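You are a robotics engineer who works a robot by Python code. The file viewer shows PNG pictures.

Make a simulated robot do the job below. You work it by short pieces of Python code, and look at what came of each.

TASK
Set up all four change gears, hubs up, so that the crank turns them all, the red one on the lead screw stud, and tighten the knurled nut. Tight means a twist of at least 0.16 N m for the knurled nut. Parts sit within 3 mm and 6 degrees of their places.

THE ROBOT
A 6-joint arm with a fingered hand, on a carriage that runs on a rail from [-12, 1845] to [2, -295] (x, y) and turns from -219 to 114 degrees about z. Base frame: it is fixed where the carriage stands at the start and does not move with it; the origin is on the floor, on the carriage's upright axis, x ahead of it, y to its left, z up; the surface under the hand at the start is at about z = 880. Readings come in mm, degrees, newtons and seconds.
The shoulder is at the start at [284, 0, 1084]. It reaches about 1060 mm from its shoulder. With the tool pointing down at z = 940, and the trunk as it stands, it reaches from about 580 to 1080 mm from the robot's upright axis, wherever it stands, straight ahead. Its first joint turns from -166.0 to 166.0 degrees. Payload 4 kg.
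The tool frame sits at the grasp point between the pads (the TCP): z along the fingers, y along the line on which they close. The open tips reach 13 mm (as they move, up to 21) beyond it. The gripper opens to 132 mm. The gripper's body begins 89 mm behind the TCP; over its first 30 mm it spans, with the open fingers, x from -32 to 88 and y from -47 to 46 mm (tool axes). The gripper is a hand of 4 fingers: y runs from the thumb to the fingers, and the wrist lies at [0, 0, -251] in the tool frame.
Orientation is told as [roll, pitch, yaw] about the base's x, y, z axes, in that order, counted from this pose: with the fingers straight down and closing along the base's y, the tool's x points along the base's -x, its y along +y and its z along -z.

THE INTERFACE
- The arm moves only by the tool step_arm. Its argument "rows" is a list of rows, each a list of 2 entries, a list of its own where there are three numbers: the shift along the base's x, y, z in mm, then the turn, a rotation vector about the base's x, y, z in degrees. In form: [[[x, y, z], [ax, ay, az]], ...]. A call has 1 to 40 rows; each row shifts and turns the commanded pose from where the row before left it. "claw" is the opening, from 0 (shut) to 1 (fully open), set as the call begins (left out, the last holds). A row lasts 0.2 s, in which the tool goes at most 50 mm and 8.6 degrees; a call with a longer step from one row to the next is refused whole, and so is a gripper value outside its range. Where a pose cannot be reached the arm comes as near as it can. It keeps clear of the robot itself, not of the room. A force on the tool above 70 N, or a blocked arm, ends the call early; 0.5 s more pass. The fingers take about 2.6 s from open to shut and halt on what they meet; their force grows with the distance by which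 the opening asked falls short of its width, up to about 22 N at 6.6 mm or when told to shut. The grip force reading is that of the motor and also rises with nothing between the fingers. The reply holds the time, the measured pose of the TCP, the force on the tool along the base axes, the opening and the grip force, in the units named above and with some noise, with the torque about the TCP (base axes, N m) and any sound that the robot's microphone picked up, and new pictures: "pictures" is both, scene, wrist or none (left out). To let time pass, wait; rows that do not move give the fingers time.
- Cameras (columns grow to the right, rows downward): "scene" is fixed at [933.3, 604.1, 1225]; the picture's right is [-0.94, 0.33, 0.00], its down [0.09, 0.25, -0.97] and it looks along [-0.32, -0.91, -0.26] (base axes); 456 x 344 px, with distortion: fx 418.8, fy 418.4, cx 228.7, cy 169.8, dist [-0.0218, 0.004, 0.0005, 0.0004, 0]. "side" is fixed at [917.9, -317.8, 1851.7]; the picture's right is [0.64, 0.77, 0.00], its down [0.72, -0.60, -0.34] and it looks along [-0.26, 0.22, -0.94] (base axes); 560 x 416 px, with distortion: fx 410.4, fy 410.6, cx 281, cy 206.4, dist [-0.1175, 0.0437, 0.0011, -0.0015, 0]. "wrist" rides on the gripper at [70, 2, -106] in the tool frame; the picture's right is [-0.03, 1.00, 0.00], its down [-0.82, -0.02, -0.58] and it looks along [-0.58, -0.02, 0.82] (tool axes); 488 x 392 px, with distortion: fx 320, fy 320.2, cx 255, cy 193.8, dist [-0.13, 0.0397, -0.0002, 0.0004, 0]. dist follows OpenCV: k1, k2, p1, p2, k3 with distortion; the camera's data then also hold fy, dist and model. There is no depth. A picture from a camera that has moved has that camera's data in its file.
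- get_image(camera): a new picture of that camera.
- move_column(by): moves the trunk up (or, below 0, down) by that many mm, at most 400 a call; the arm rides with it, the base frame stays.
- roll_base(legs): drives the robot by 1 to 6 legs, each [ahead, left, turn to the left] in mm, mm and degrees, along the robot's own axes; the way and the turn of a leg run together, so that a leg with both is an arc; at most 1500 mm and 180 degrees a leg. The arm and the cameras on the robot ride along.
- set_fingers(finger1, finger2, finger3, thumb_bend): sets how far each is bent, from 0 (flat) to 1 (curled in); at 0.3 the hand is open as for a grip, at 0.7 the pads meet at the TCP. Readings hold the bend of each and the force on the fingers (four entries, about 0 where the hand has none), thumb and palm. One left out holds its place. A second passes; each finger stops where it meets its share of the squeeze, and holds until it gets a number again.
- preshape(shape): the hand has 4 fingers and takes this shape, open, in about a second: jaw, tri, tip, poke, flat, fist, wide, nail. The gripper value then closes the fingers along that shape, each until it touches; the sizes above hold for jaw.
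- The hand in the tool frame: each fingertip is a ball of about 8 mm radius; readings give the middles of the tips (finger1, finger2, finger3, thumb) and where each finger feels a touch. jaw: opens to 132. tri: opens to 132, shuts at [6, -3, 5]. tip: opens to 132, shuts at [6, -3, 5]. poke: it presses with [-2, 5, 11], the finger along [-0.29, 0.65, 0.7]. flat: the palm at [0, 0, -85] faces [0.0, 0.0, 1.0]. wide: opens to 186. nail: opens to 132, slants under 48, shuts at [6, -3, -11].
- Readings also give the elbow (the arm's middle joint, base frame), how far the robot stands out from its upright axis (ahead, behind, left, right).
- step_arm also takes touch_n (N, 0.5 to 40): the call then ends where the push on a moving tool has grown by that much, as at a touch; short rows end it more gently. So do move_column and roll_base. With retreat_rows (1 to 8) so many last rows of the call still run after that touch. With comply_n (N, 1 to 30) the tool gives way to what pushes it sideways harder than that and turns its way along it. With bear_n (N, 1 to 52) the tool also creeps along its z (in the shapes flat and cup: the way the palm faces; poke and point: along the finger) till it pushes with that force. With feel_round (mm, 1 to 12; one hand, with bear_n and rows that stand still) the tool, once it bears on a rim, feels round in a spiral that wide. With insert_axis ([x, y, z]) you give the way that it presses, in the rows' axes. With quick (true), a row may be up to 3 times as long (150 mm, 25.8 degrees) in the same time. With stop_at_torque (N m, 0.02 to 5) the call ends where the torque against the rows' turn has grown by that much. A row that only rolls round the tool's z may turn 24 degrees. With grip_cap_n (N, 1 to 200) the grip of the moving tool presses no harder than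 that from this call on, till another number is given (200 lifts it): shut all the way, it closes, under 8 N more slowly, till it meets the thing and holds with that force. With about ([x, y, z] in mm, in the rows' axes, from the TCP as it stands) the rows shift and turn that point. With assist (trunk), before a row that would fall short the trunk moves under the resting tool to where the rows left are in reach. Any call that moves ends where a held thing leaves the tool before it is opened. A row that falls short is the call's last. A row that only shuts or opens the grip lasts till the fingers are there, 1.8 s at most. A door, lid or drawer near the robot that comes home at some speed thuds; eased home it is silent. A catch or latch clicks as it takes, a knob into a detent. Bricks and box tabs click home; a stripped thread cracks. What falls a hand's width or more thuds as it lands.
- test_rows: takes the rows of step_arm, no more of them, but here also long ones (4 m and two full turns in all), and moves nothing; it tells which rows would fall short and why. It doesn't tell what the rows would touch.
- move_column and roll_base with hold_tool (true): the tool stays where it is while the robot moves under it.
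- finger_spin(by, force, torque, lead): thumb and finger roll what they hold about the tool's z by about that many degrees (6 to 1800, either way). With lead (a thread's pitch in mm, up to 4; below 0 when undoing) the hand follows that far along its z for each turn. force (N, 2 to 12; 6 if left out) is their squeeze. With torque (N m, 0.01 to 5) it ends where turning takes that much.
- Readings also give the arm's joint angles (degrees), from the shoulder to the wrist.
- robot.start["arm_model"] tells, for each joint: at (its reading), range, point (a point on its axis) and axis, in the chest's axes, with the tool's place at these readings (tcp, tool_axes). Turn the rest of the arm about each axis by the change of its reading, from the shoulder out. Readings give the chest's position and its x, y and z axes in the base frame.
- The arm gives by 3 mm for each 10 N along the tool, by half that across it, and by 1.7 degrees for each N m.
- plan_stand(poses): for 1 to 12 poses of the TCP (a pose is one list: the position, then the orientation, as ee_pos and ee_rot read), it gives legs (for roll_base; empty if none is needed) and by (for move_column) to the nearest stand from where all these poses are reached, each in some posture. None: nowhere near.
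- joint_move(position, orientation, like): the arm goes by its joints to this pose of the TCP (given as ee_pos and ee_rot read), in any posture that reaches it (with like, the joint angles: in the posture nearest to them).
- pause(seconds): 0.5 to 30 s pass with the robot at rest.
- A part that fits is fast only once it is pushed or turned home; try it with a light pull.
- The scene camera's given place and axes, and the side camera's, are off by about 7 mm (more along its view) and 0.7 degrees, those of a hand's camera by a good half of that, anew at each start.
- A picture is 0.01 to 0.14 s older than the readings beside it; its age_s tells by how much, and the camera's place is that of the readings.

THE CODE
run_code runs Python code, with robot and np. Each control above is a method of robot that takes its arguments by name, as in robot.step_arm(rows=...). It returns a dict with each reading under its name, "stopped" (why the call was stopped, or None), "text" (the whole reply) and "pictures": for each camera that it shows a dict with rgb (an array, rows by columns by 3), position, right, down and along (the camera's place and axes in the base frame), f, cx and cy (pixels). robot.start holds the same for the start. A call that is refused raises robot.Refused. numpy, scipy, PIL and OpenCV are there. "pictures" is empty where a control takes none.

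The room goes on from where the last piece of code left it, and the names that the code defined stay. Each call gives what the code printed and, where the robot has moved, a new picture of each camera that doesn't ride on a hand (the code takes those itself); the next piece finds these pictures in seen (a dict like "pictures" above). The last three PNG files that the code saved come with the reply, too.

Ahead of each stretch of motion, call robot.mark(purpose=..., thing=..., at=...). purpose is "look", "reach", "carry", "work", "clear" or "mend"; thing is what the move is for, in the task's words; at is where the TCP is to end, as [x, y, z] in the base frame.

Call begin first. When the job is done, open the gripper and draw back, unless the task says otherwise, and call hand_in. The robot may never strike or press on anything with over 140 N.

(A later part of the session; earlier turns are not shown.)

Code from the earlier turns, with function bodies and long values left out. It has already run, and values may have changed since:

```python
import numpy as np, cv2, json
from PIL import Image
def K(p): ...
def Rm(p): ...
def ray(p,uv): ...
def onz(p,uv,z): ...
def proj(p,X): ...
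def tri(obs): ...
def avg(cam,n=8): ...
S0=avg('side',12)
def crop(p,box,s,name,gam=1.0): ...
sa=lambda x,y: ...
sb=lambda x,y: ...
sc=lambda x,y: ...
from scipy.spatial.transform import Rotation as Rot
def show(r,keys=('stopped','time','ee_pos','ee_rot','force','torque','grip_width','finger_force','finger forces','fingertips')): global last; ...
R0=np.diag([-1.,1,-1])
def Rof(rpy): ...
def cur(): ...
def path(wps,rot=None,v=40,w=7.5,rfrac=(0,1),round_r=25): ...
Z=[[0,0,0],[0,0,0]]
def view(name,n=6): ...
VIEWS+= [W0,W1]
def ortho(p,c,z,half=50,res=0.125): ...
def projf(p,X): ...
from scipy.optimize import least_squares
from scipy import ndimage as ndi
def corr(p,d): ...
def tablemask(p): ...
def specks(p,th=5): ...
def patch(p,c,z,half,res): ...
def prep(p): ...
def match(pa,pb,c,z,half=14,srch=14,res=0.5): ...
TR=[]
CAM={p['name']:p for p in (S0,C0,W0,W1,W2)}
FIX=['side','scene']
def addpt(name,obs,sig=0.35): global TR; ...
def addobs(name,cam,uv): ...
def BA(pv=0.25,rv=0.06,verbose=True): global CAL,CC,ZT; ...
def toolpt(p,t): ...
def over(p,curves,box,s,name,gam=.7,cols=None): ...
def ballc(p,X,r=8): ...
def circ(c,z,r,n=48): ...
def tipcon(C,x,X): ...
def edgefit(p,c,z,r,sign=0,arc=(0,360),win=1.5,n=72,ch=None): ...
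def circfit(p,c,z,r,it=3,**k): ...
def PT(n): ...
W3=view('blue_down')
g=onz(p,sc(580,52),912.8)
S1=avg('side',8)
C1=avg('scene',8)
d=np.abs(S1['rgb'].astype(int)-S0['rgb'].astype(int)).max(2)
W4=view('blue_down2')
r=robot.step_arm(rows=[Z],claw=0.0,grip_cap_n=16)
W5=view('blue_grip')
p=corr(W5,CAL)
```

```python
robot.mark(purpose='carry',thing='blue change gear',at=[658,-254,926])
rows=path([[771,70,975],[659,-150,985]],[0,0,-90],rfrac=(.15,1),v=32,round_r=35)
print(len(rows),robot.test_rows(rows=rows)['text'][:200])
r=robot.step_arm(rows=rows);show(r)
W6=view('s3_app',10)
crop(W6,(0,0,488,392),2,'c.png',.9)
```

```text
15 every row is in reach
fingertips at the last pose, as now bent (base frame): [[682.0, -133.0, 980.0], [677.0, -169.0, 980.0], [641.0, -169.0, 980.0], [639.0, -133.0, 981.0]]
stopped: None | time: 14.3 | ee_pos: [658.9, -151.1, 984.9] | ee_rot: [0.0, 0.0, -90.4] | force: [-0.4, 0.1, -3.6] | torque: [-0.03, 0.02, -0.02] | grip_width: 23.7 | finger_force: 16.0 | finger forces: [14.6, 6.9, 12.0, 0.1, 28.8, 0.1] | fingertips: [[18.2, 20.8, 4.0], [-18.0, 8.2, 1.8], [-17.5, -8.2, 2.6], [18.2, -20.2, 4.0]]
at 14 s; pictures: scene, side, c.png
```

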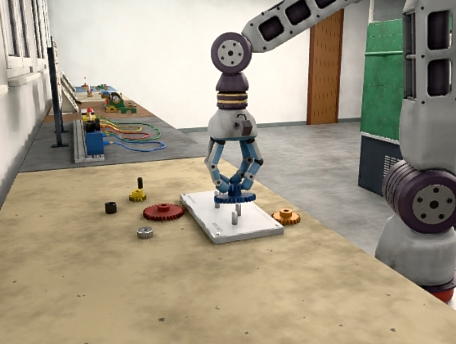

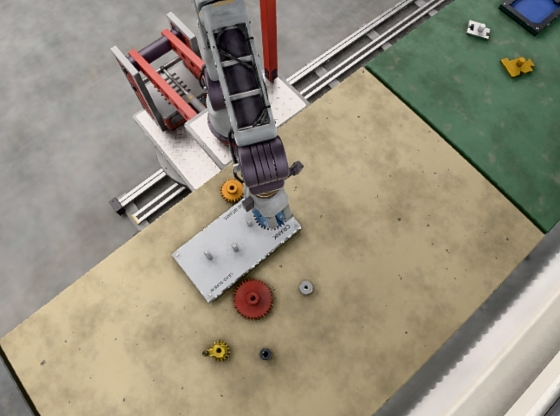

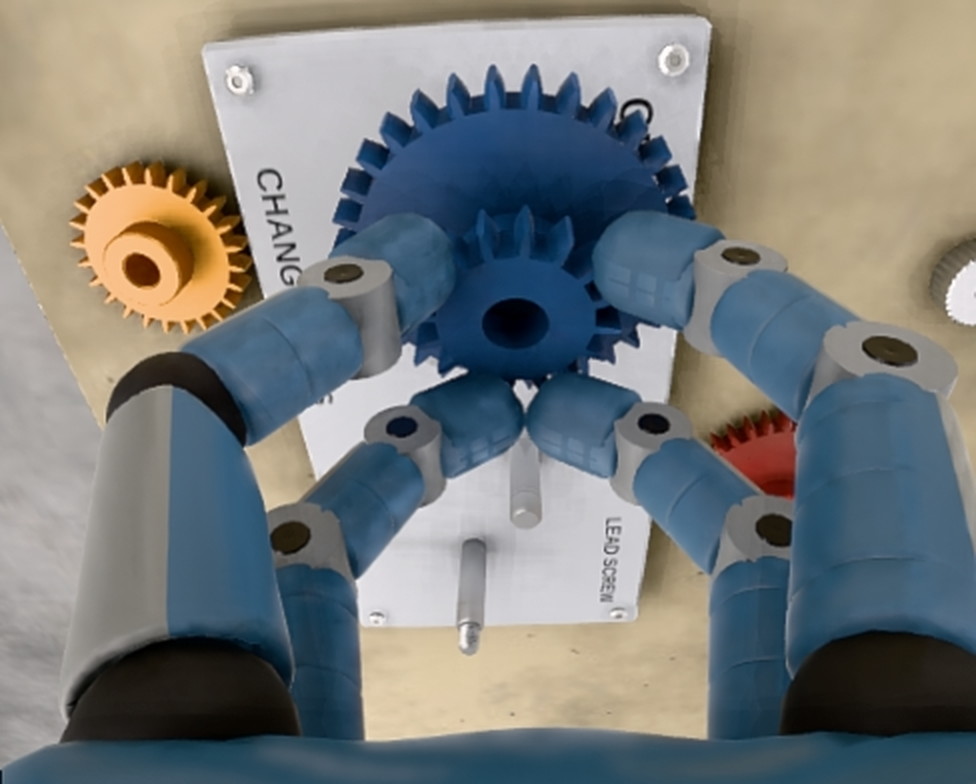

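```python
print(last['text'])
C2=avg('scene',12)
crop(C2,(195,155,275,235),12,'a.png',.6)
crop(W6,(160,25,360,225),6,'b.png',.5)
crop(W6,(170,200,340,340),7,'c.png',1.2)
```

```text
time: 14.3
ee_pos: [658.9, -151.1, 984.9]
ee_rot: [0.0, 0.0, -90.4]
force: [-0.4, 0.1, -3.6]
torque: [-0.03, 0.02, -0.02]
grip_width: 23.7
finger_force: 16.0
shape: tri
bend: [0.62, 0.71, 0.71, 0.61]
finger forces: [14.6, 6.9, 12.0, 0.1, 28.8, 0.1]
fingertips: [[18.2, 20.8, 4.0], [-18.0, 8.2, 1.8], [-17.5, -8.2, 2.6], [18.2, -20.2, 4.0]]
touch: [[18.1, 16.8, 4.0], [-14.3, 4.9, 10.0], [-13.1, -9.6, 10.4], [18.8, -18.0, 3.9]]
joint angles: [23.8, -1.4, 0.0, 121.6, 0.0, 59.7, -23.4]
elbow: [344.3, -10.8, 1391.4]
joints allow a turn about the tool's z of: [190.0, -150.0]
trunk travel left (down, up): [-280.0, 348.0]
robot x, y, heading: [2.3, 1.6, -0.2]
stands out: [720.0, 300.0, 2075.0, 526.0]
chest position: [315.4, -0.0, 966.0]
chest axes: [[1.0, 0.0, -0.0001], [0.0, 1.0, 0.0], [0.0001, 0.0, 1.0]]
at 14 s; pictures: a.png, b.png, c.png
```

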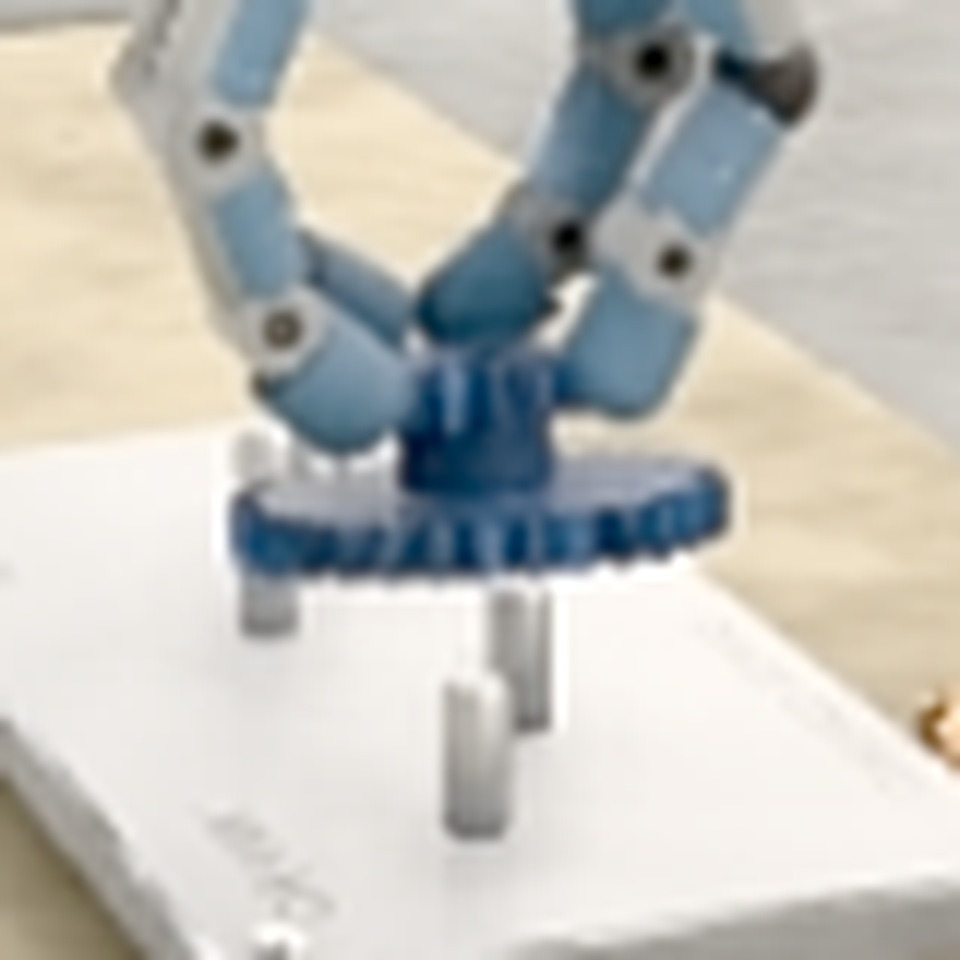

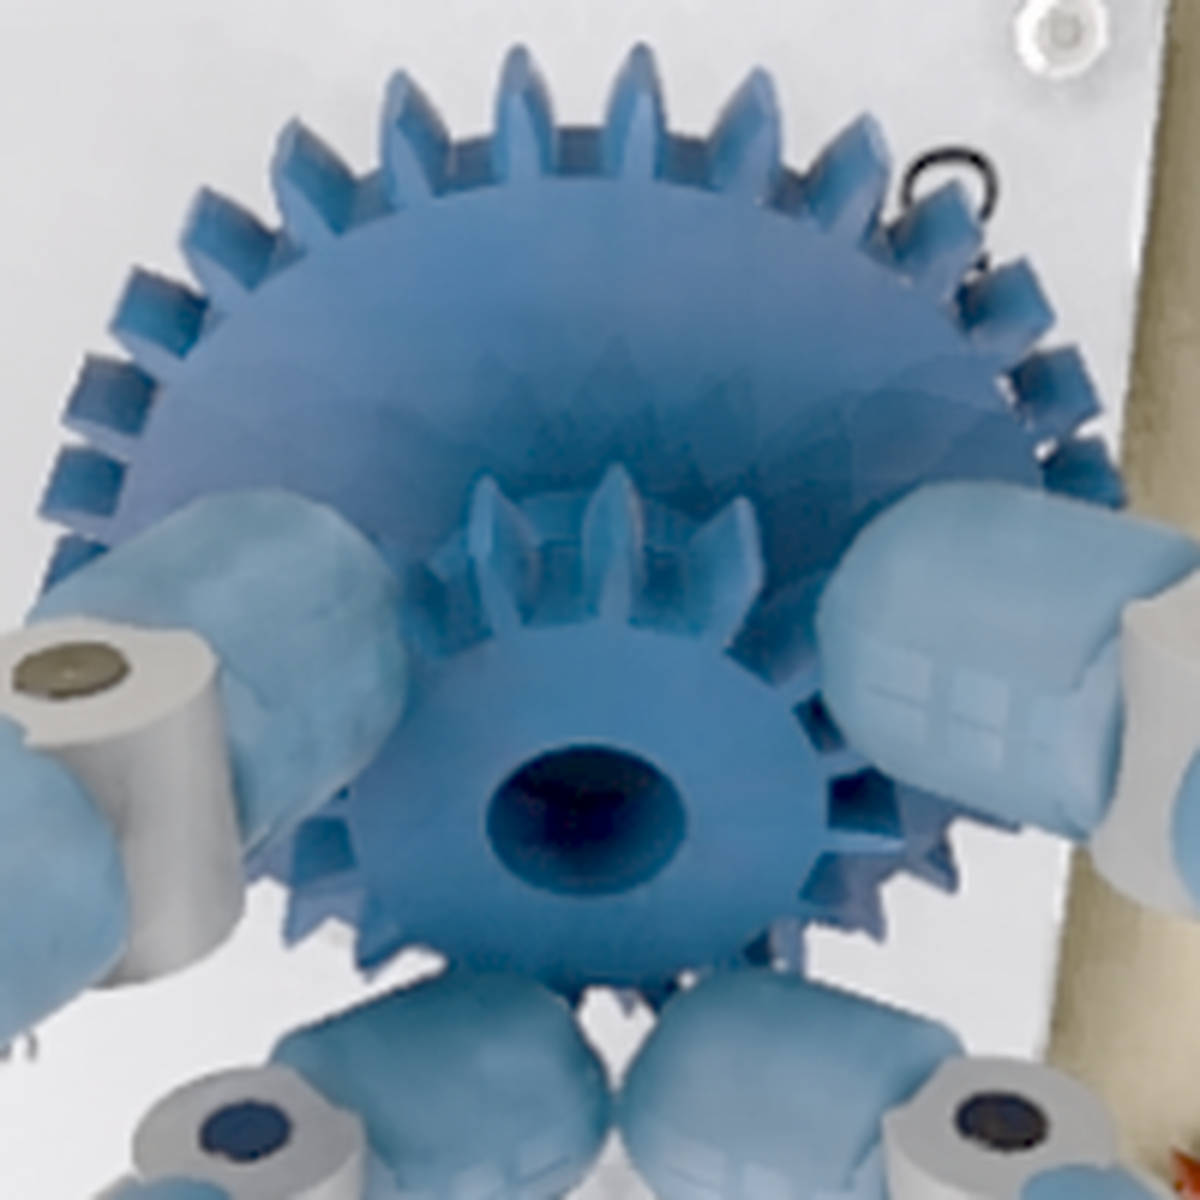

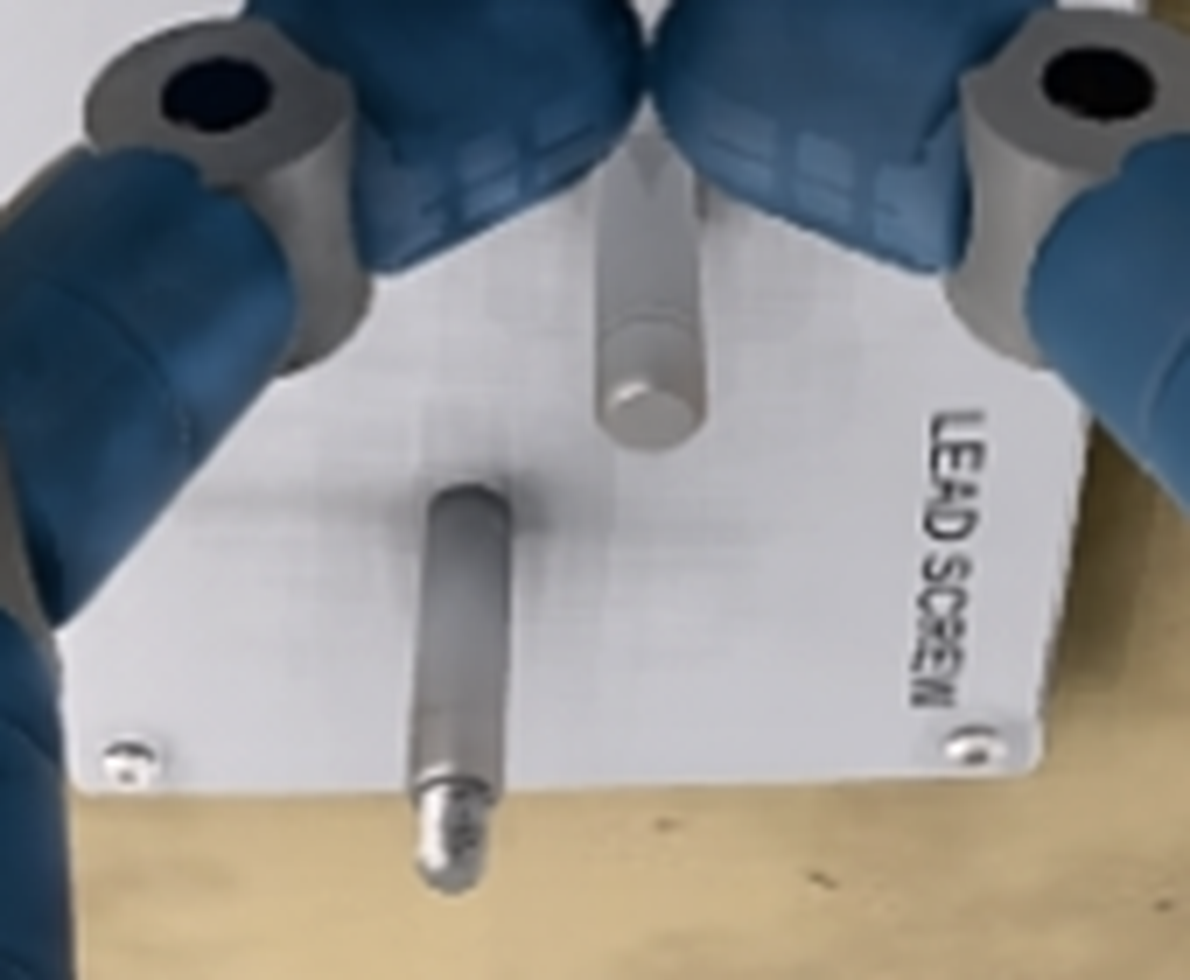

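```python
def addview(p,th=6,others=None,minc=.72):
    n=p['name'];CAM[n]=p;prep(p);q=corr(p,CAL);q['gray']=p['gray'];q['mask']=p['mask'];CC[n]=q;cnt=0
    sp=specks(p,3.5)
    for s in sp:
        if s[2]<th: continue
        X=onz(q,s[:2],ZT)
        if not(400<X[0]<1150) or np.linalg.norm(X-q['position'])>520: continue
        if any(t['table'] and n in t['obs'] and np.linalg.norm(X-t['X'])<10 for t in TR): continue
        obs={n:s[:2]}
        for k,o in CC.items():
            if k==n or (others and k not in others): continue
            prep(CAM[k]);o['gray']=CAM[k]['gray'];o['mask']=CAM[k]['mask']
            m=match(q,o,X,ZT,half=11,srch=6)
            if m and m[1]>minc: obs[k]=projf(o,X+np.r_[m[0],0])[0]
        if len(obs)>1: TR.append(dict(obs=obs,X=X,table=True));cnt+=1
    print(n,cnt,'tracks')
for p in (W3,W4,W6): addview(p)
def sheet(items,name,half=12,s=8,gam=1):
    tiles=[]
    for cam,uv in items:
        p=CAM[cam];M=np.array([[1/s,0,uv[0]-half+.5/s],[0,1/s,uv[1]-half+.5/s]])
        t=cv2.warpAffine(p['rgb'],M,(2*half*s,2*half*s),flags=cv2.INTER_CUBIC|cv2.WARP_INVERSE_MAP).astype(float)
        t=(255*np.clip((t-t.min())/(t.max()-t.min()),0,1)**gam).astype(np.uint8)
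        c=half*s;cv2.circle(t,(c,c),2,(255,0,0),-1);cv2.putText(t,cam,(2,12),0,.45,(255,0,0));tiles.append(t)
    while len(tiles)%6: tiles.append(tiles[0]*0)
    Image.fromarray(np.vstack([np.hstack(tiles[i:i+6]) for i in range(0,len(tiles),6)])).save(name)
s7=lambda x,y:(170+(x+.5)/7-.5,200+(y+.5)/7-.5)
addpt('sc1',{'s3_app':sc(674,60),'w1':sc(307,404),'w0':sc(346,312),'side':sa(677,303)},.5)
addpt('sc2',{'s3_app':sc(240,80),'w1':sc(259,207),'w0':sc(317,147),'side':sa(511,119)},.5)
addpt('sc3',{'s3_app':s7(130,765),'side':sa(87,447)},.6)
addpt('sc4',{'s3_app':s7(975,748),'w0':sc(42,323),'side':sa(250,651)},.6)
addobs('s3','s3_app',s7(652,415));addobs('s4','s3_app',s7(452,866));addobs('orange','s3_app',sc(141,269));addobs('s3','w1',sc(32,381))
x=BA()
sheet([(c,uv) for t in TR if t.get('name') in('s1','s2','s3','s4','orange','sc1','sc2') for c,uv in t['obs'].items()],'a.png')
```

```text
blue_down 5 tracks
blue_down2 5 tracks
s3_app 6 tracks
wrist [-4.19  1.13 -5.38  0.27 -0.13  0.04] [0.32 0.52 0.68 0.05 0.07 0.09]
side [-4.4  -4.55  2.38  0.08  0.18 -0.51]
scene [-1.57  0.66 -6.74 -0.17 -0.24 -0.43]
table 880.76 0.72
w0 [-0.02  0.16 -0.25  0.07  0.02  0.05]
w1 [ 0.1   0.25  0.37 -0.04 -0.02  0.  ]
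blue_hover [-0.34 -0.02 -0.16  0.02  0.08 -0.01]
blue_down [ 0.29 -0.09 -0.23  0.01 -0.09  0.01]
blue_down2 [ 0.05 -0.39  0.18 -0.09  0.01 -0.03]
s3_app [ 0.02  0.11  0.05  0.04  0.01 -0.02]
{'side': 0.14, 'scene': 0.23, 'w0': 0.19, 'w1': 0.14, 'blue_hover': 0.1, 'blue_down': 0.12, 'blue_down2': 0.11, 's3_app': 0.13}
blue [827.1  61.6 912.9] [0.6 0.5 1. ]
red [ 773.8 -295.5  903.2] [1.2 1.4 1.7]
orange [ 527.7 -164.4  902.3] [0.5 0.5 1. ]
nut [ 833.2 -184.5  895.1] [0.9 1.  1.3]
spacer [ 887.3 -351.2  902.9] [1.2 1.5 1.8]
yellow [ 816.  -426.4  901.6] [1.3 1.5 1.9]
knob [ 804.  -449.7  930.2] [1.3 1.5 1.9]
s1 [ 655.8 -145.9  922.6] [0.7 0.8 1.2]
s2 [ 631.2 -189.3  922.7] [0.8 0.9 1.4]
s3 [ 657.9 -253.5  935.3] [0.6 0.9 1.1]
s4 [ 633.3 -313.1  950.6] [0.7 1.2 1.1]
c1 [715.7 -96.3 894.7] [0.8 0.7 1.2]
c2 [564.9 -97.  892.7] [0.7 0.7 1.6]
c3 [ 569.7 -380.7  895.6] [1.4 1.6 2. ]
c4 [ 715.1 -379.7  895.5] [1.3 1.5 1.9]
sc1 [ 703.9 -106.7  898.8] [0.6 0.4 1.4]
sc2 [ 576.6 -107.3  897.7] [0.4 0.4 1.1]
sc3 [ 577.7 -369.6  897.9] [1.  1.6 1.5]
sc4 [ 705.1 -368.3  898.7] [0.9 1.3 1.3]
at 14 s; pictures: a.png
```

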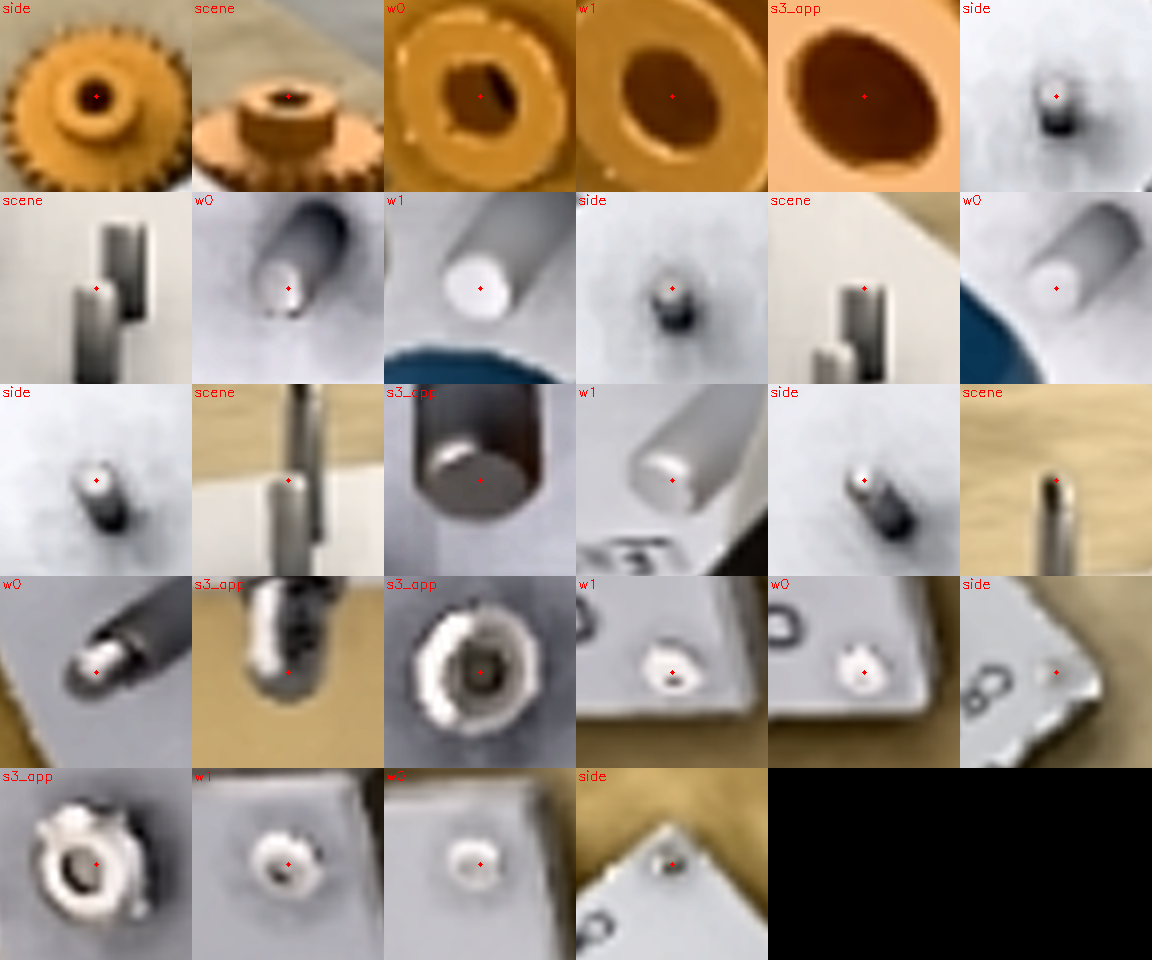

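```python
def nudge(n,c,d):
    t=[t for t in TR if t.get('name')==n][0];t['obs'][c]=np.array(t['obs'][c])+d
nudge('s3','s3_app',(.25,.7));nudge('s3','w1',(-1.1,.6));nudge('s4','s3_app',(0,1));nudge('s4','w0',(-1,1));nudge('s1','w1',(-.3,0));nudge('s2','w0',(-.4,0));nudge('sc2','s3_app',(-1,0))
x=BA(verbose=False);print(CAL.round(2),ZT,[PT(k).round(1) for k in('s1','s2','s3','s4')])
def frame(n):
    n=n/np.linalg.norm(n);a=np.array([1.,0,0]);a=a-n*(a@n);a/=np.linalg.norm(a);return a,np.cross(n,a),n
def ring(q,r,h,ang):
    a,b,n=frame(np.array([q[3],q[4],1.]));t=np.radians(ang)[:,None];r=np.reshape(r,(-1,1))
    return q[:3]+n*h+r*(a*np.cos(t)+b*np.sin(t))
def posefit(p,q,rings,wins=(2.5,1.5,1,.7,.7),tsig=None):
    """rings: (r,h,(a0,a1),sign); q: centre of the top face and the axis slopes"""
    g=np.log(p['rgb'].astype(np.float32).mean(2)+8);q=np.array(q,float)
    for win in wins:
        E=[]
        for r,h,arc,sign in rings:
            for a in np.arange(arc[0],arc[1],min(6,60/r)):
                uv=projf(p,ring(q,r+np.linspace(-win,win,41),h,np.full(41,a)))
                v=ndi.map_coordinates(g,[uv[:,1],uv[:,0]],order=3,prefilter=False,mode='nearest');d=np.gradient(v);d=np.abs(d) if sign==0 else d*sign
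                i=d.argmax()
                if 0<i<40 and d[i]/(win/20)>.03: E.append((r,h,ray(p,uv[i])))
        rr=np.array([e[0] for e in E]);hh=np.array([e[1] for e in E]);D=np.array([e[2] for e in E]);o=p['position']
        def f(q):
            n=frame(np.array([q[3],q[4],1.]))[2];c=q[:3]+hh[:,None]*n;t=((c-o)@n)/(D@n)
            e=np.linalg.norm(o+D*t[:,None]-c,axis=1)-rr
            return e if tsig is None else np.r_[e,q[3:]*.1/tsig]
        s=least_squares(f,q,loss='cauchy',f_scale=.12,x_scale=[1,1,1,.02,.02]);q=s.x
    return q,np.median(np.abs(s.fun)),len(E)
p=corr(W5,CAL)
RB=[(6.95,0,(0,360),1),(16.7,0,(120,240),-1),(36.7,-22,(115,245),-1)]
print('flat',posefit(p,[769.9,69.8,912.8,0,0],RB))
p=CC['s3_app']
s6=lambda x,y:(160+(x+.5)/6-.5,25+(y+.5)/6-.5)
# first guess from clicked edge points
cl=[(6.95,0,s6(*u)) for u in[(487,820),(688,822),(588,742),(585,897)]]+[(16.7,0,s6(*u)) for u in[(560,624),(660,630),(750,665),(828,800),(820,875),(352,800),(355,850),(470,645)]]+[(36.7,-22,s6(*u)) for u in[(580,177),(700,188),(470,190),(370,220),(275,272),(195,340),(140,420),(800,225),(900,285),(975,350),(1025,430)]]
def f(q):
    n=frame(np.array([q[3],q[4],1.]))[2];o=p['position'];e=[]
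    for r,h,uv in cl:
        d=ray(p,uv);c=q[:3]+h*n;e.append(np.linalg.norm(o+d*((c-o)@n)/(d@n)-c)-r)
    return e
s=least_squares(f,[658,-146,982,0,-.2]);print(s.x,np.round(s.fun,2))
RB6=[(6.95,0,(0,360),1),(16.7,0,(50,125),-1),(16.7,0,(-30,10),-1),(36.7,-22,(25,155),-1)]
q,e,n=posefit(p,s.x,RB6,wins=(1,.7,.7));print(q,e,n)
A=np.arange(0,360,5.)
over(p,[ring(q,6.95,0,A),ring(q,16.7,0,A),ring(q,36.7,-22,A),ring(q,36.7,-32,A)],(160,25,360,225),6,'b.png',.5)
pc=dict(CC['scene']);pc['rgb']=C2['rgb']
over(pc,[ring(q,16.7,0,A),ring(q,40,-22,A),ring(q,40,-32,A)],(195,155,275,235),12,'a.png',.6)
qb=q.copy()
```

```text
[-4.19  1.11 -5.41  0.28 -0.14  0.03] 880.7904097145349 [array([ 655.7, -146.1,  922.7]), array([ 631. , -189.6,  922.8]), array([ 658. , -254. ,  935.9]), array([ 633.4, -313.3,  951.4])]
flat (array([ 7.69967044e+02,  7.00767212e+01,  9.12954913e+02,  1.27686394e-02,
       -3.28118666e-03]), np.float64(0.10273855284284394), 145)
[ 6.56446463e+02 -1.45653082e+02  9.81616270e+02  2.20249416e-02
 -1.74100208e-01] [ 0.14 -0.1   0.18 -0.2  -0.06 -0.15  0.02 -0.15  0.58 -0.27 -0.22  0.22
 -0.05 -0.   -0.1   0.01  0.08  0.27  0.24 -0.33 -0.36  0.1   0.2 ]
[ 6.56251337e+02 -1.45916394e+02  9.81040546e+02  7.31529683e-04
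 -1.89449073e-01] 0.07134554444341035 151
at 14 s; pictures: b.png, a.png
```

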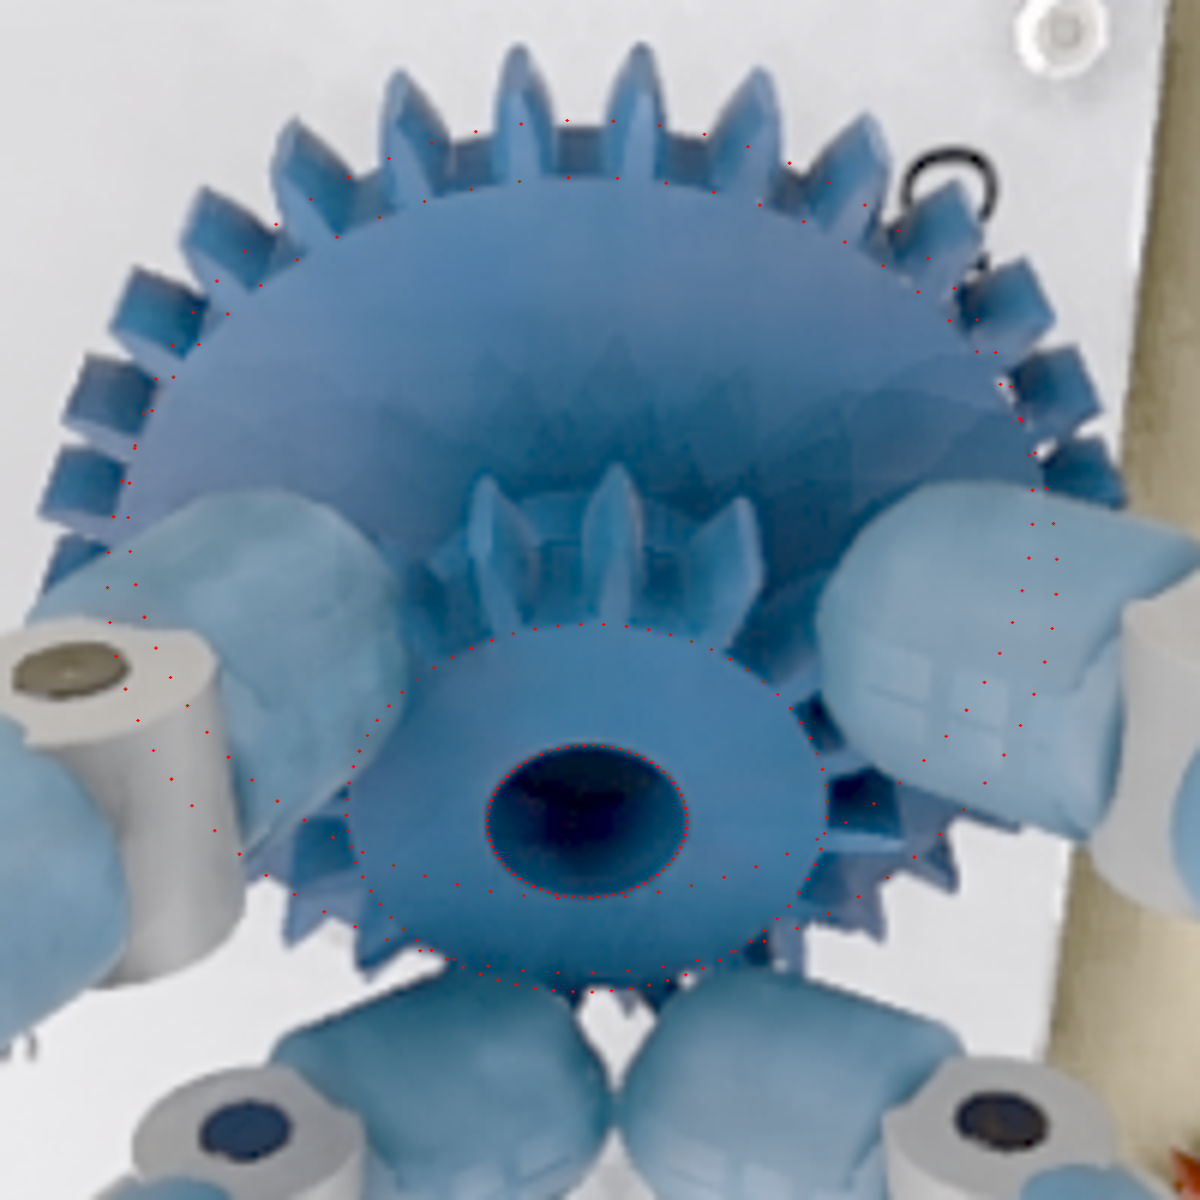

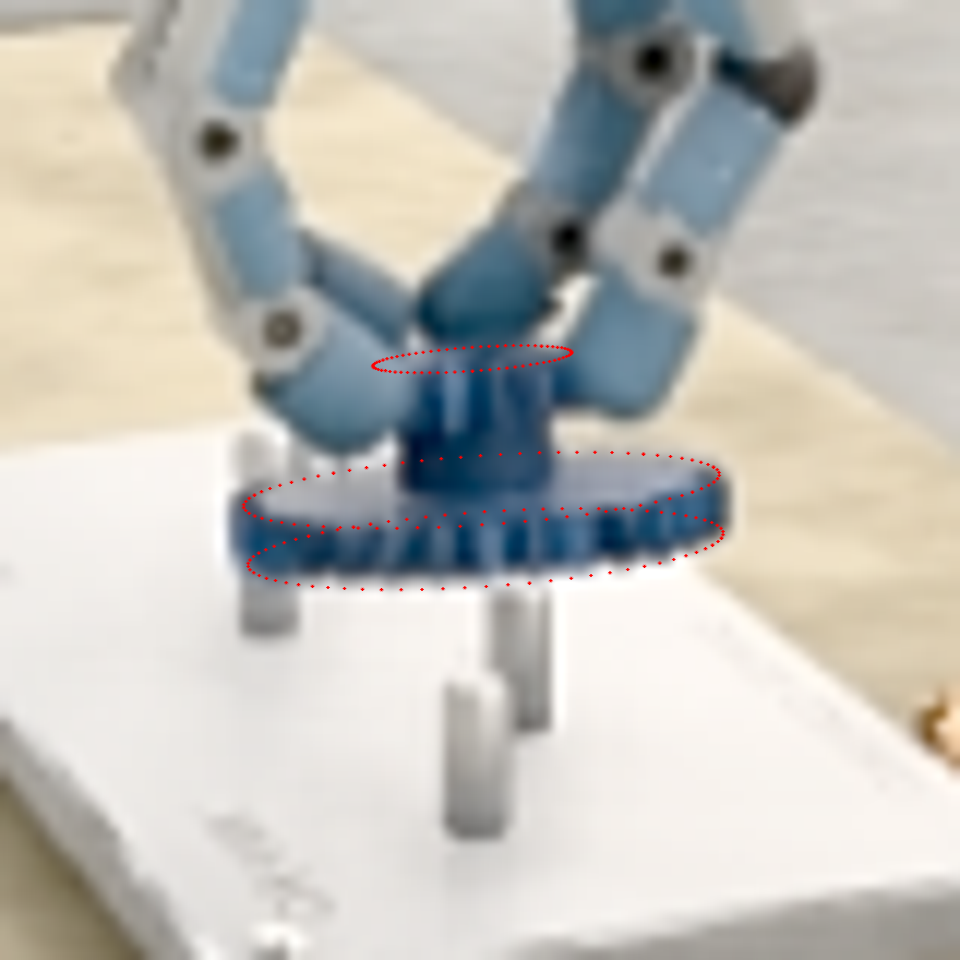

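```python
def rpy(R): return Rot.from_matrix(R@R0.T).as_euler('xyz',degrees=True)
def level_to(q,h,target,dyaw=0):
    """TCP pose that puts the point h along the part's axis at target, axis upright"""
    p0,r0=cur();n=frame(np.array([q[3],q[4],1.]))[2];ax=np.cross(n,[0,0,1.]);s=np.linalg.norm(ax)
    D=Rot.from_euler('z',dyaw,degrees=True).as_matrix()@Rot.from_rotvec(ax/max(s,1e-9)*np.arcsin(s)).as_matrix()
    return np.array(target)-D@(q[:3]+h*n-p0),rpy(D@Rof(r0))
def carried(q,ee0,ee1):
    D=Rof(ee1[1])@Rof(ee0[1]).T;n=D@np.array([q[3],q[4],1.]);return np.r_[ee1[0]+D@(q[:3]-ee0[0]),n[:2]/n[2]]
s3=PT('s3')
P1,r1=level_to(qb,-32,[s3[0],s3[1],942]);print(P1,r1)
robot.mark(purpose='carry',thing='blue change gear',at=(P1-[0,0,46]).tolist())
r=robot.step_arm(rows=path([P1+[0,15,10],P1],r1,v=20,w=3,rfrac=(0,.8),round_r=15));show(r)
W7=view('s3_hover',8);p=corr(W7,CAL)
q0=carried(qb,W6['ee'],W7['ee']);q,e,n=posefit(p,q0,RB6,wins=(1.5,1,.7,.7));print(q0.round(3),q.round(3),e,n)
over(p,[ring(q,6.95,0,A),ring(q,16.7,0,A),ring(q,36.7,-22,A),ring(q,36.7,-32,A)],(160,25,360,225),5,'b.png',.5)
C3=avg('scene',12);pc=dict(CC['scene']);pc['rgb']=C3['rgb']
over(pc,[ring(q,40,-22,A),ring(q,40,-32,A),circ(s3,895,6)],(180,150,260,230),12,'a.png',.6)
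```

```text
[ 660.60289546 -258.33620288  978.75877446] [  0.11769139 -10.7269381  -90.41104941]
stopped: None | time: 16.3 | ee_pos: [660.0, -257.8, 978.8] | ee_rot: [0.0, -10.8, -90.3] | force: [-0.3, -0.3, -4.3] | torque: [-0.07, 0.0, -0.02] | grip_width: 23.7 | finger_force: 16.7 | finger forces: [14.5, 6.1, 9.8, 0.0, 28.8, 0.0] | fingertips: [[18.2, 20.8, 4.0], [-18.0, 8.2, 1.8], [-17.5, -8.2, 2.6], [18.2, -20.2, 4.0]]
[ 6.57338e+02 -2.53436e+02  9.74041e+02  2.00000e-03  1.00000e-03] [ 6.58490e+02 -2.52394e+02  9.72531e+02  5.00000e-03 -1.30000e-02] 0.06903676473765685 151
at 16 s; pictures: scene, side, b.png, a.png
```

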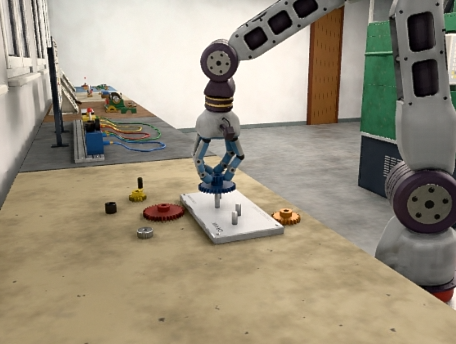

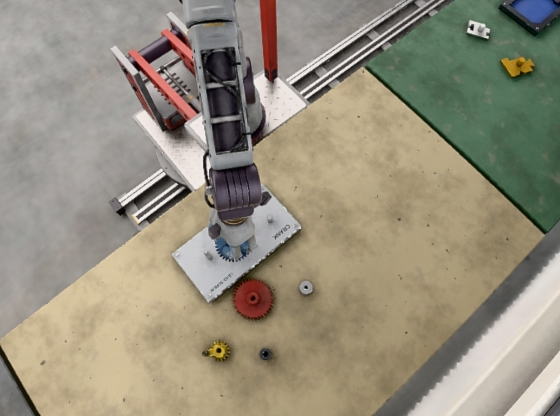

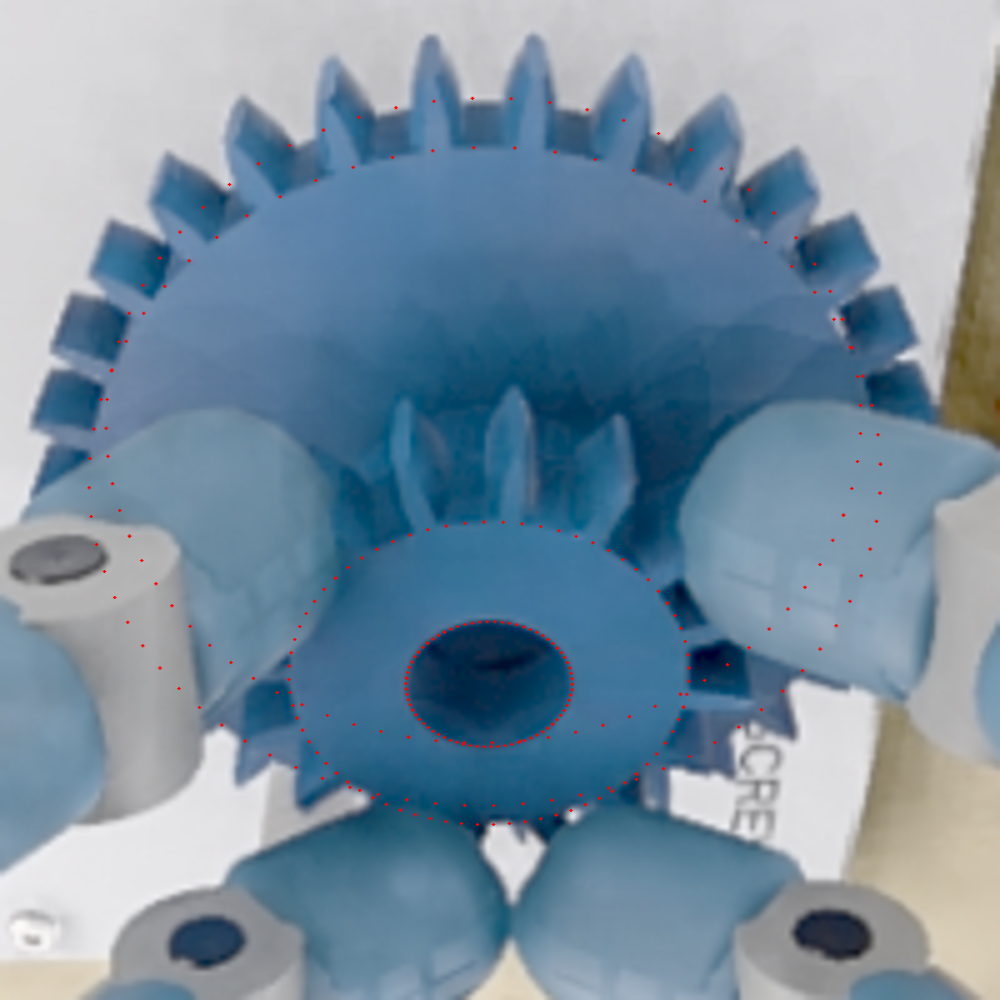

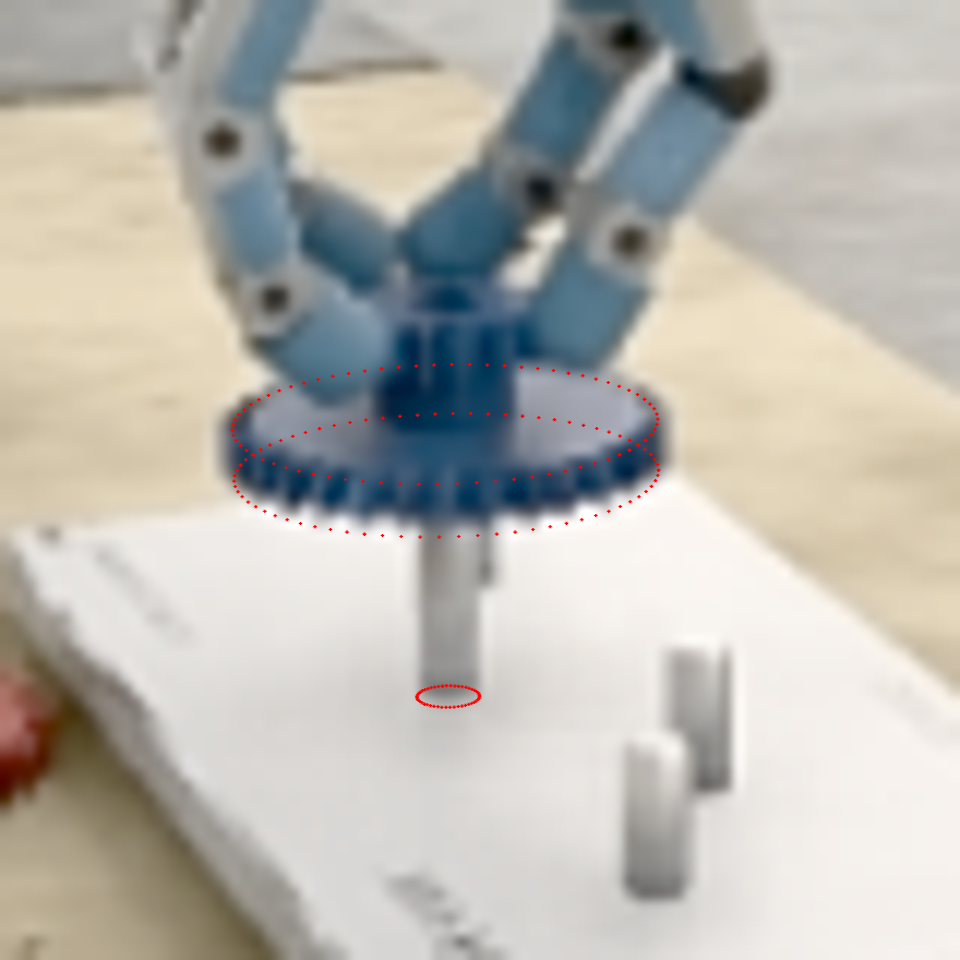

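```python
for v in VIEWS:
    R=Rof(v['ee'][1]);print(v['name'],(R.T@(v['position']-v['ee'][0])).round(2),(R.T@v['along']).round(4),(R.T@v['right']).round(4))
for i in range(4):
    g=robot.get_image(camera='wrist')['pictures']['wrist'];print(g['position'],g['along'],g['age_s'])
addview(W7)
sc4=PT('sc4');print(projf(CC['s3_hover'],[PT('sc3'),PT('sc4'),PT('c3'),PT('c4'),PT('orange'),PT('red')]))
crop(W7,(0,0,488,392),2,'c.png',.9)
```

```text
w0 [  68.88    1.92 -106.18] [-0.577  -0.0137  0.8166] [-0.0265  0.9997 -0.0019]
w1 [  69.98    3.02 -107.48] [-0.5777 -0.0149  0.8161] [-2.630e-02  9.997e-01 -3.000e-04]
blue_hover [  68.27    3.92 -107.06] [-0.5783 -0.0162  0.8157] [-2.710e-02  9.997e-01  5.000e-04]
blue_down [  68.78    1.62 -106.18] [-0.5775 -0.0158  0.8162] [-2.610e-02  9.997e-01  8.000e-04]
blue_down2 [  69.43    1.5  -108.17] [-0.5784 -0.0166  0.8155] [-0.0242  0.9997  0.0031]
blue_grip [  69.33    1.4  -108.16] [-0.5777 -0.0164  0.816 ] [-0.0241  0.9997  0.003 ]
s3_app [  69.81    1.61 -107.3 ] [-0.5775 -0.0129  0.8162] [-0.0247  0.9997 -0.0019]
s3_hover [  70.96    3.13 -106.28] [-0.5771 -0.0156  0.8165] [-2.570e-02  9.996e-01  9.000e-04]
[ 663.6 -168.2 1069.9] [-0.0194 -0.7198 -0.6939] 0.051
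[ 663.6 -168.2 1069.9] [-0.0194 -0.7198 -0.6939] 0.051
[ 663.6 -168.2 1069.9] [-0.0194 -0.7198 -0.6939] 0.051
[ 663.6 -168.2 1069.9] [-0.0194 -0.7198 -0.6939] 0.051
s3_hover 17 tracks
[[165.3515572  211.85995476]
 [314.99907603 208.17931827]
 [159.92007401 218.1894674 ]
 [324.46249516 213.86843578]
 [-63.93668483 -99.74890049]
 [425.97172553 140.53425249]]
at 16 s; pictures: c.png
```

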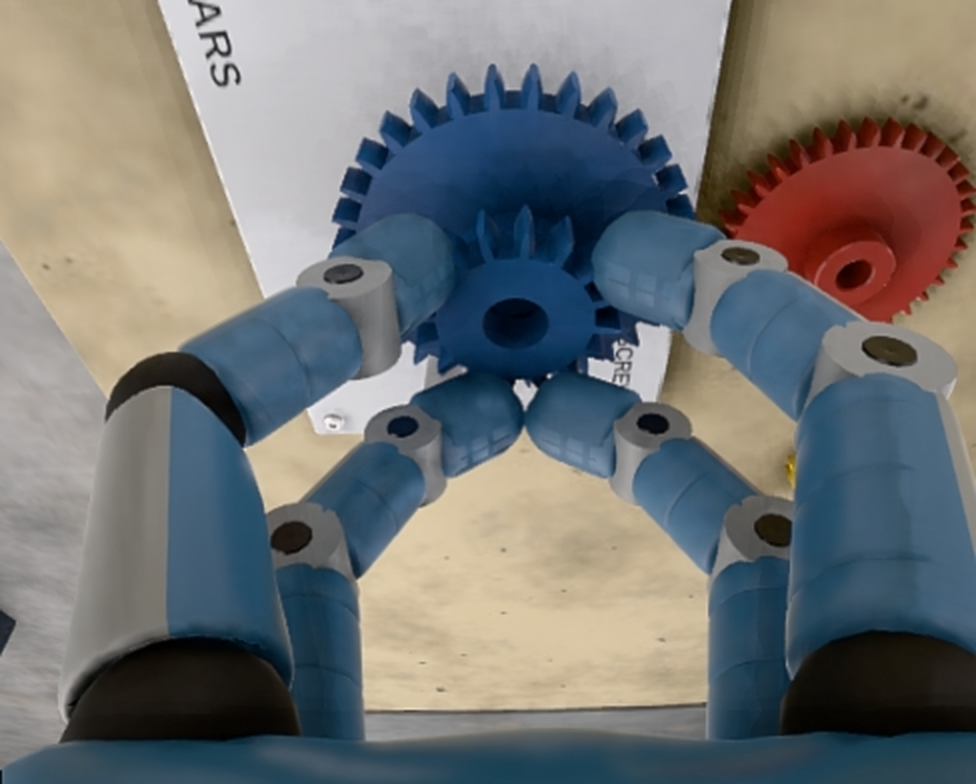

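```python
addobs('red','s3_hover',sc(855,274));addobs('sc3','s3_hover',sc(333,423))
print('A: camera data');x=BA(pv=1.0,rv=.1,verbose=False);wn=[n for n in CAM if n not in FIX]
print(CAL.round(2),ZT)
for i,n in enumerate(wn):
    v=CAM[n];R=Rof(v['ee'][1]);print(n,'reported',(R.T@(v['position']-v['ee'][0])).round(2),'fitted',(R.T@(CC[n]['position']-v['ee'][0])).round(2),'own corr',(R.T@Rm(v).T@x[19+6*i:22+6*i]).round(2),x[22+6*i:25+6*i].round(2))
print([PT(k).round(1) for k in('s1','s2','s3','s4')])
```

```text
A: camera data
[-4.42  1.25 -5.21  0.22 -0.16  0.02] 880.870019487954
w0 reported [  68.88    1.92 -106.18] fitted [  70.18   -2.34 -111.52] own corr [-0.81  0.12 -0.37] [0.04 0.03 0.08]
w1 reported [  69.98    3.02 -107.48] fitted [  70.98   -1.21 -112.09] own corr [-1.11  0.14  0.36] [-0.04 -0.02  0.02]
blue_hover reported [  68.27    3.92 -107.06] fitted [  71.27   -1.19 -112.59] own corr [ 0.89 -0.75 -0.55] [0.01 0.01 0.02]
blue_down reported [  68.78    1.62 -106.18] fitted [  72.16   -2.1  -111.81] own corr [ 1.27  0.64 -0.66] [ 0.01 -0.04 -0.01]
blue_down2 reported [  69.43    1.5  -108.17] fitted [  72.14   -2.68 -112.45] own corr [0.6  0.17 0.7 ] [-0.02  0.01 -0.03]
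s3_app reported [  69.81    1.61 -107.3 ] fitted [  71.64   -2.31 -112.26] own corr [-0.28  0.45  0.01] [ 0.02  0.01 -0.03]
s3_hover reported [  70.96    3.13 -106.28] fitted [  72.36   -1.66 -111.56] own corr [-0.71 -0.44 -0.3 ] [-0.   -0.01 -0.05]
[array([ 655.9, -145.7,  922.8]), array([ 631.2, -189.4,  923. ]), array([ 658.2, -253.4,  936.1]), array([ 633.7, -312.8,  951.5])]
at 16 s; pictures: none, as the robot has not moved
```

```python
for v in VIEWS:
    if 'raw' not in v: v['raw']={k:np.array(v[k]) for k in('position','right','down','along')}
OFF=np.mean([Rof(v['ee'][1]).T@(v['raw']['position']-v['ee'][0]) for v in VIEWS],0)
RT=Rot.from_matrix([Rm(v['raw'])@Rof(v['ee'][1]) for v in VIEWS]).mean().as_matrix()
def blend(v,w):
    R=Rof(v['ee'][1]);v['position']=(1-w)*v['raw']['position']+w*(v['ee'][0]+R@OFF)
    M=(1-w)*Rm(v['raw'])+w*RT@R.T;v['right'],v['down'],v['along']=M
for w in (0,.5,1):
    for v in VIEWS: blend(v,w)
    x=BA(pv=1.0,rv=.1,verbose=False);c=x[19:19+6*len(wn)].reshape(-1,6)
    print(w,CAL.round(2),round(ZT,2),'rms own',np.sqrt((c**2).mean(0)).round(3))
    q,e,n=posefit(CC['s3_hover'],q0,RB6,wins=(1.5,1,.7,.7));print('   gear',q.round(3),'bottom',ring(q,0,-32,np.zeros(1)).round(2),'stud',PT('s3').round(2))
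```

```text
0 [-4.42  1.25 -5.21  0.22 -0.16  0.02] 880.87 rms own [0.453 0.683 0.712 0.025 0.022 0.041]
   gear [ 6.57902e+02 -2.53149e+02  9.72813e+02  4.00000e-03 -1.40000e-02] bottom [[ 657.77 -252.69  940.82]] stud [ 658.2  -253.4   936.08]
0.5 [-4.46  1.21 -5.32  0.21 -0.18  0.01] 880.83 rms own [0.268 0.506 0.519 0.024 0.018 0.028]
   gear [ 6.57675e+02 -2.53419e+02  9.72968e+02  4.00000e-03 -1.50000e-02] bottom [[ 657.56 -252.95  940.97]] stud [ 658.15 -253.67  936.07]
1 [-4.5   1.18 -5.43  0.2  -0.2   0.01] 880.79 rms own [0.391 0.471 0.498 0.031 0.023 0.03 ]
   gear [ 6.57451e+02 -2.53687e+02  9.73128e+02  3.00000e-03 -1.50000e-02] bottom [[ 657.35 -253.21  941.13]] stud [ 658.09 -253.95  936.06]
at 16 s; pictures: none, as the robot has not moved
```

```python
for v in VIEWS: blend(v,.6)
x=BA(pv=.5,rv=.05,verbose=False)
_view=view
def view(name,n=6):
    v=_view(name,n);v['raw']={k:np.array(v[k]) for k in('position','right','down','along')};blend(v,.6);return v
q,e,n=posefit(CC['s3_hover'],q0,RB6,wins=(1.5,1,.7,.7));s3=PT('s3')
P1,r1=level_to(q,-32,[s3[0],s3[1],938.5]);p0,r0=cur();print(P1-p0,r1)
rv=Rot.from_matrix(Rof(r1)@Rof(r0).T).as_rotvec(degrees=True)
rows=[[(P1-p0).tolist(),rv.tolist()]]+[[[0,0,-3],[0,0,0]]]*3+[[[0,0,-5],[0,0,0]]]*6+[[[0,0,-2.5],[0,0,0]]]*3
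r=robot.step_arm(rows=rows,touch_n=6);show(r)
W8=view('s3_down',6);p=corr(W8,CAL)
q1,e,n=posefit(p,carried(q,W7['ee'],W8['ee']),RB6,wins=(2,1.5,1,.7,.7));print(q1.round(3),e,n)
crop(W8,(0,0,488,392),2,'c.png',.8)
crop(avg('scene',8),(180,160,260,240),10,'a.png',.7)
```

```text
[ 0.41227595 -0.49790593 -2.64385285] [  0.26131482 -11.6082593  -90.35077614]
stopped: stopped in row 13: the force on the tool changed by as much as was asked; the commanded pose now lies on the row's line, as far along as the tool got | time: 19.6 | ee_pos: [661.3, -258.9, 932.6] | ee_rot: [0.3, -11.6, -90.5] | force: [-0.1, 1.0, -3.9] | torque: [-0.08, -0.06, 0.0] | grip_width: 23.5 | finger_force: 16.0 | finger forces: [13.5, 6.8, 8.3, 0.0, 31.2, 0.0] | fingertips: [[18.2, 20.8, 4.0], [-18.0, 8.2, 1.8], [-18.1, -7.7, 4.0], [18.2, -20.2, 4.0]]
[ 6.58549e+02 -2.54250e+02  9.27780e+02 -6.00000e-03 -5.00000e-03] 0.0719855640204159 127
at 20 s; pictures: scene, side, c.png, a.png
```

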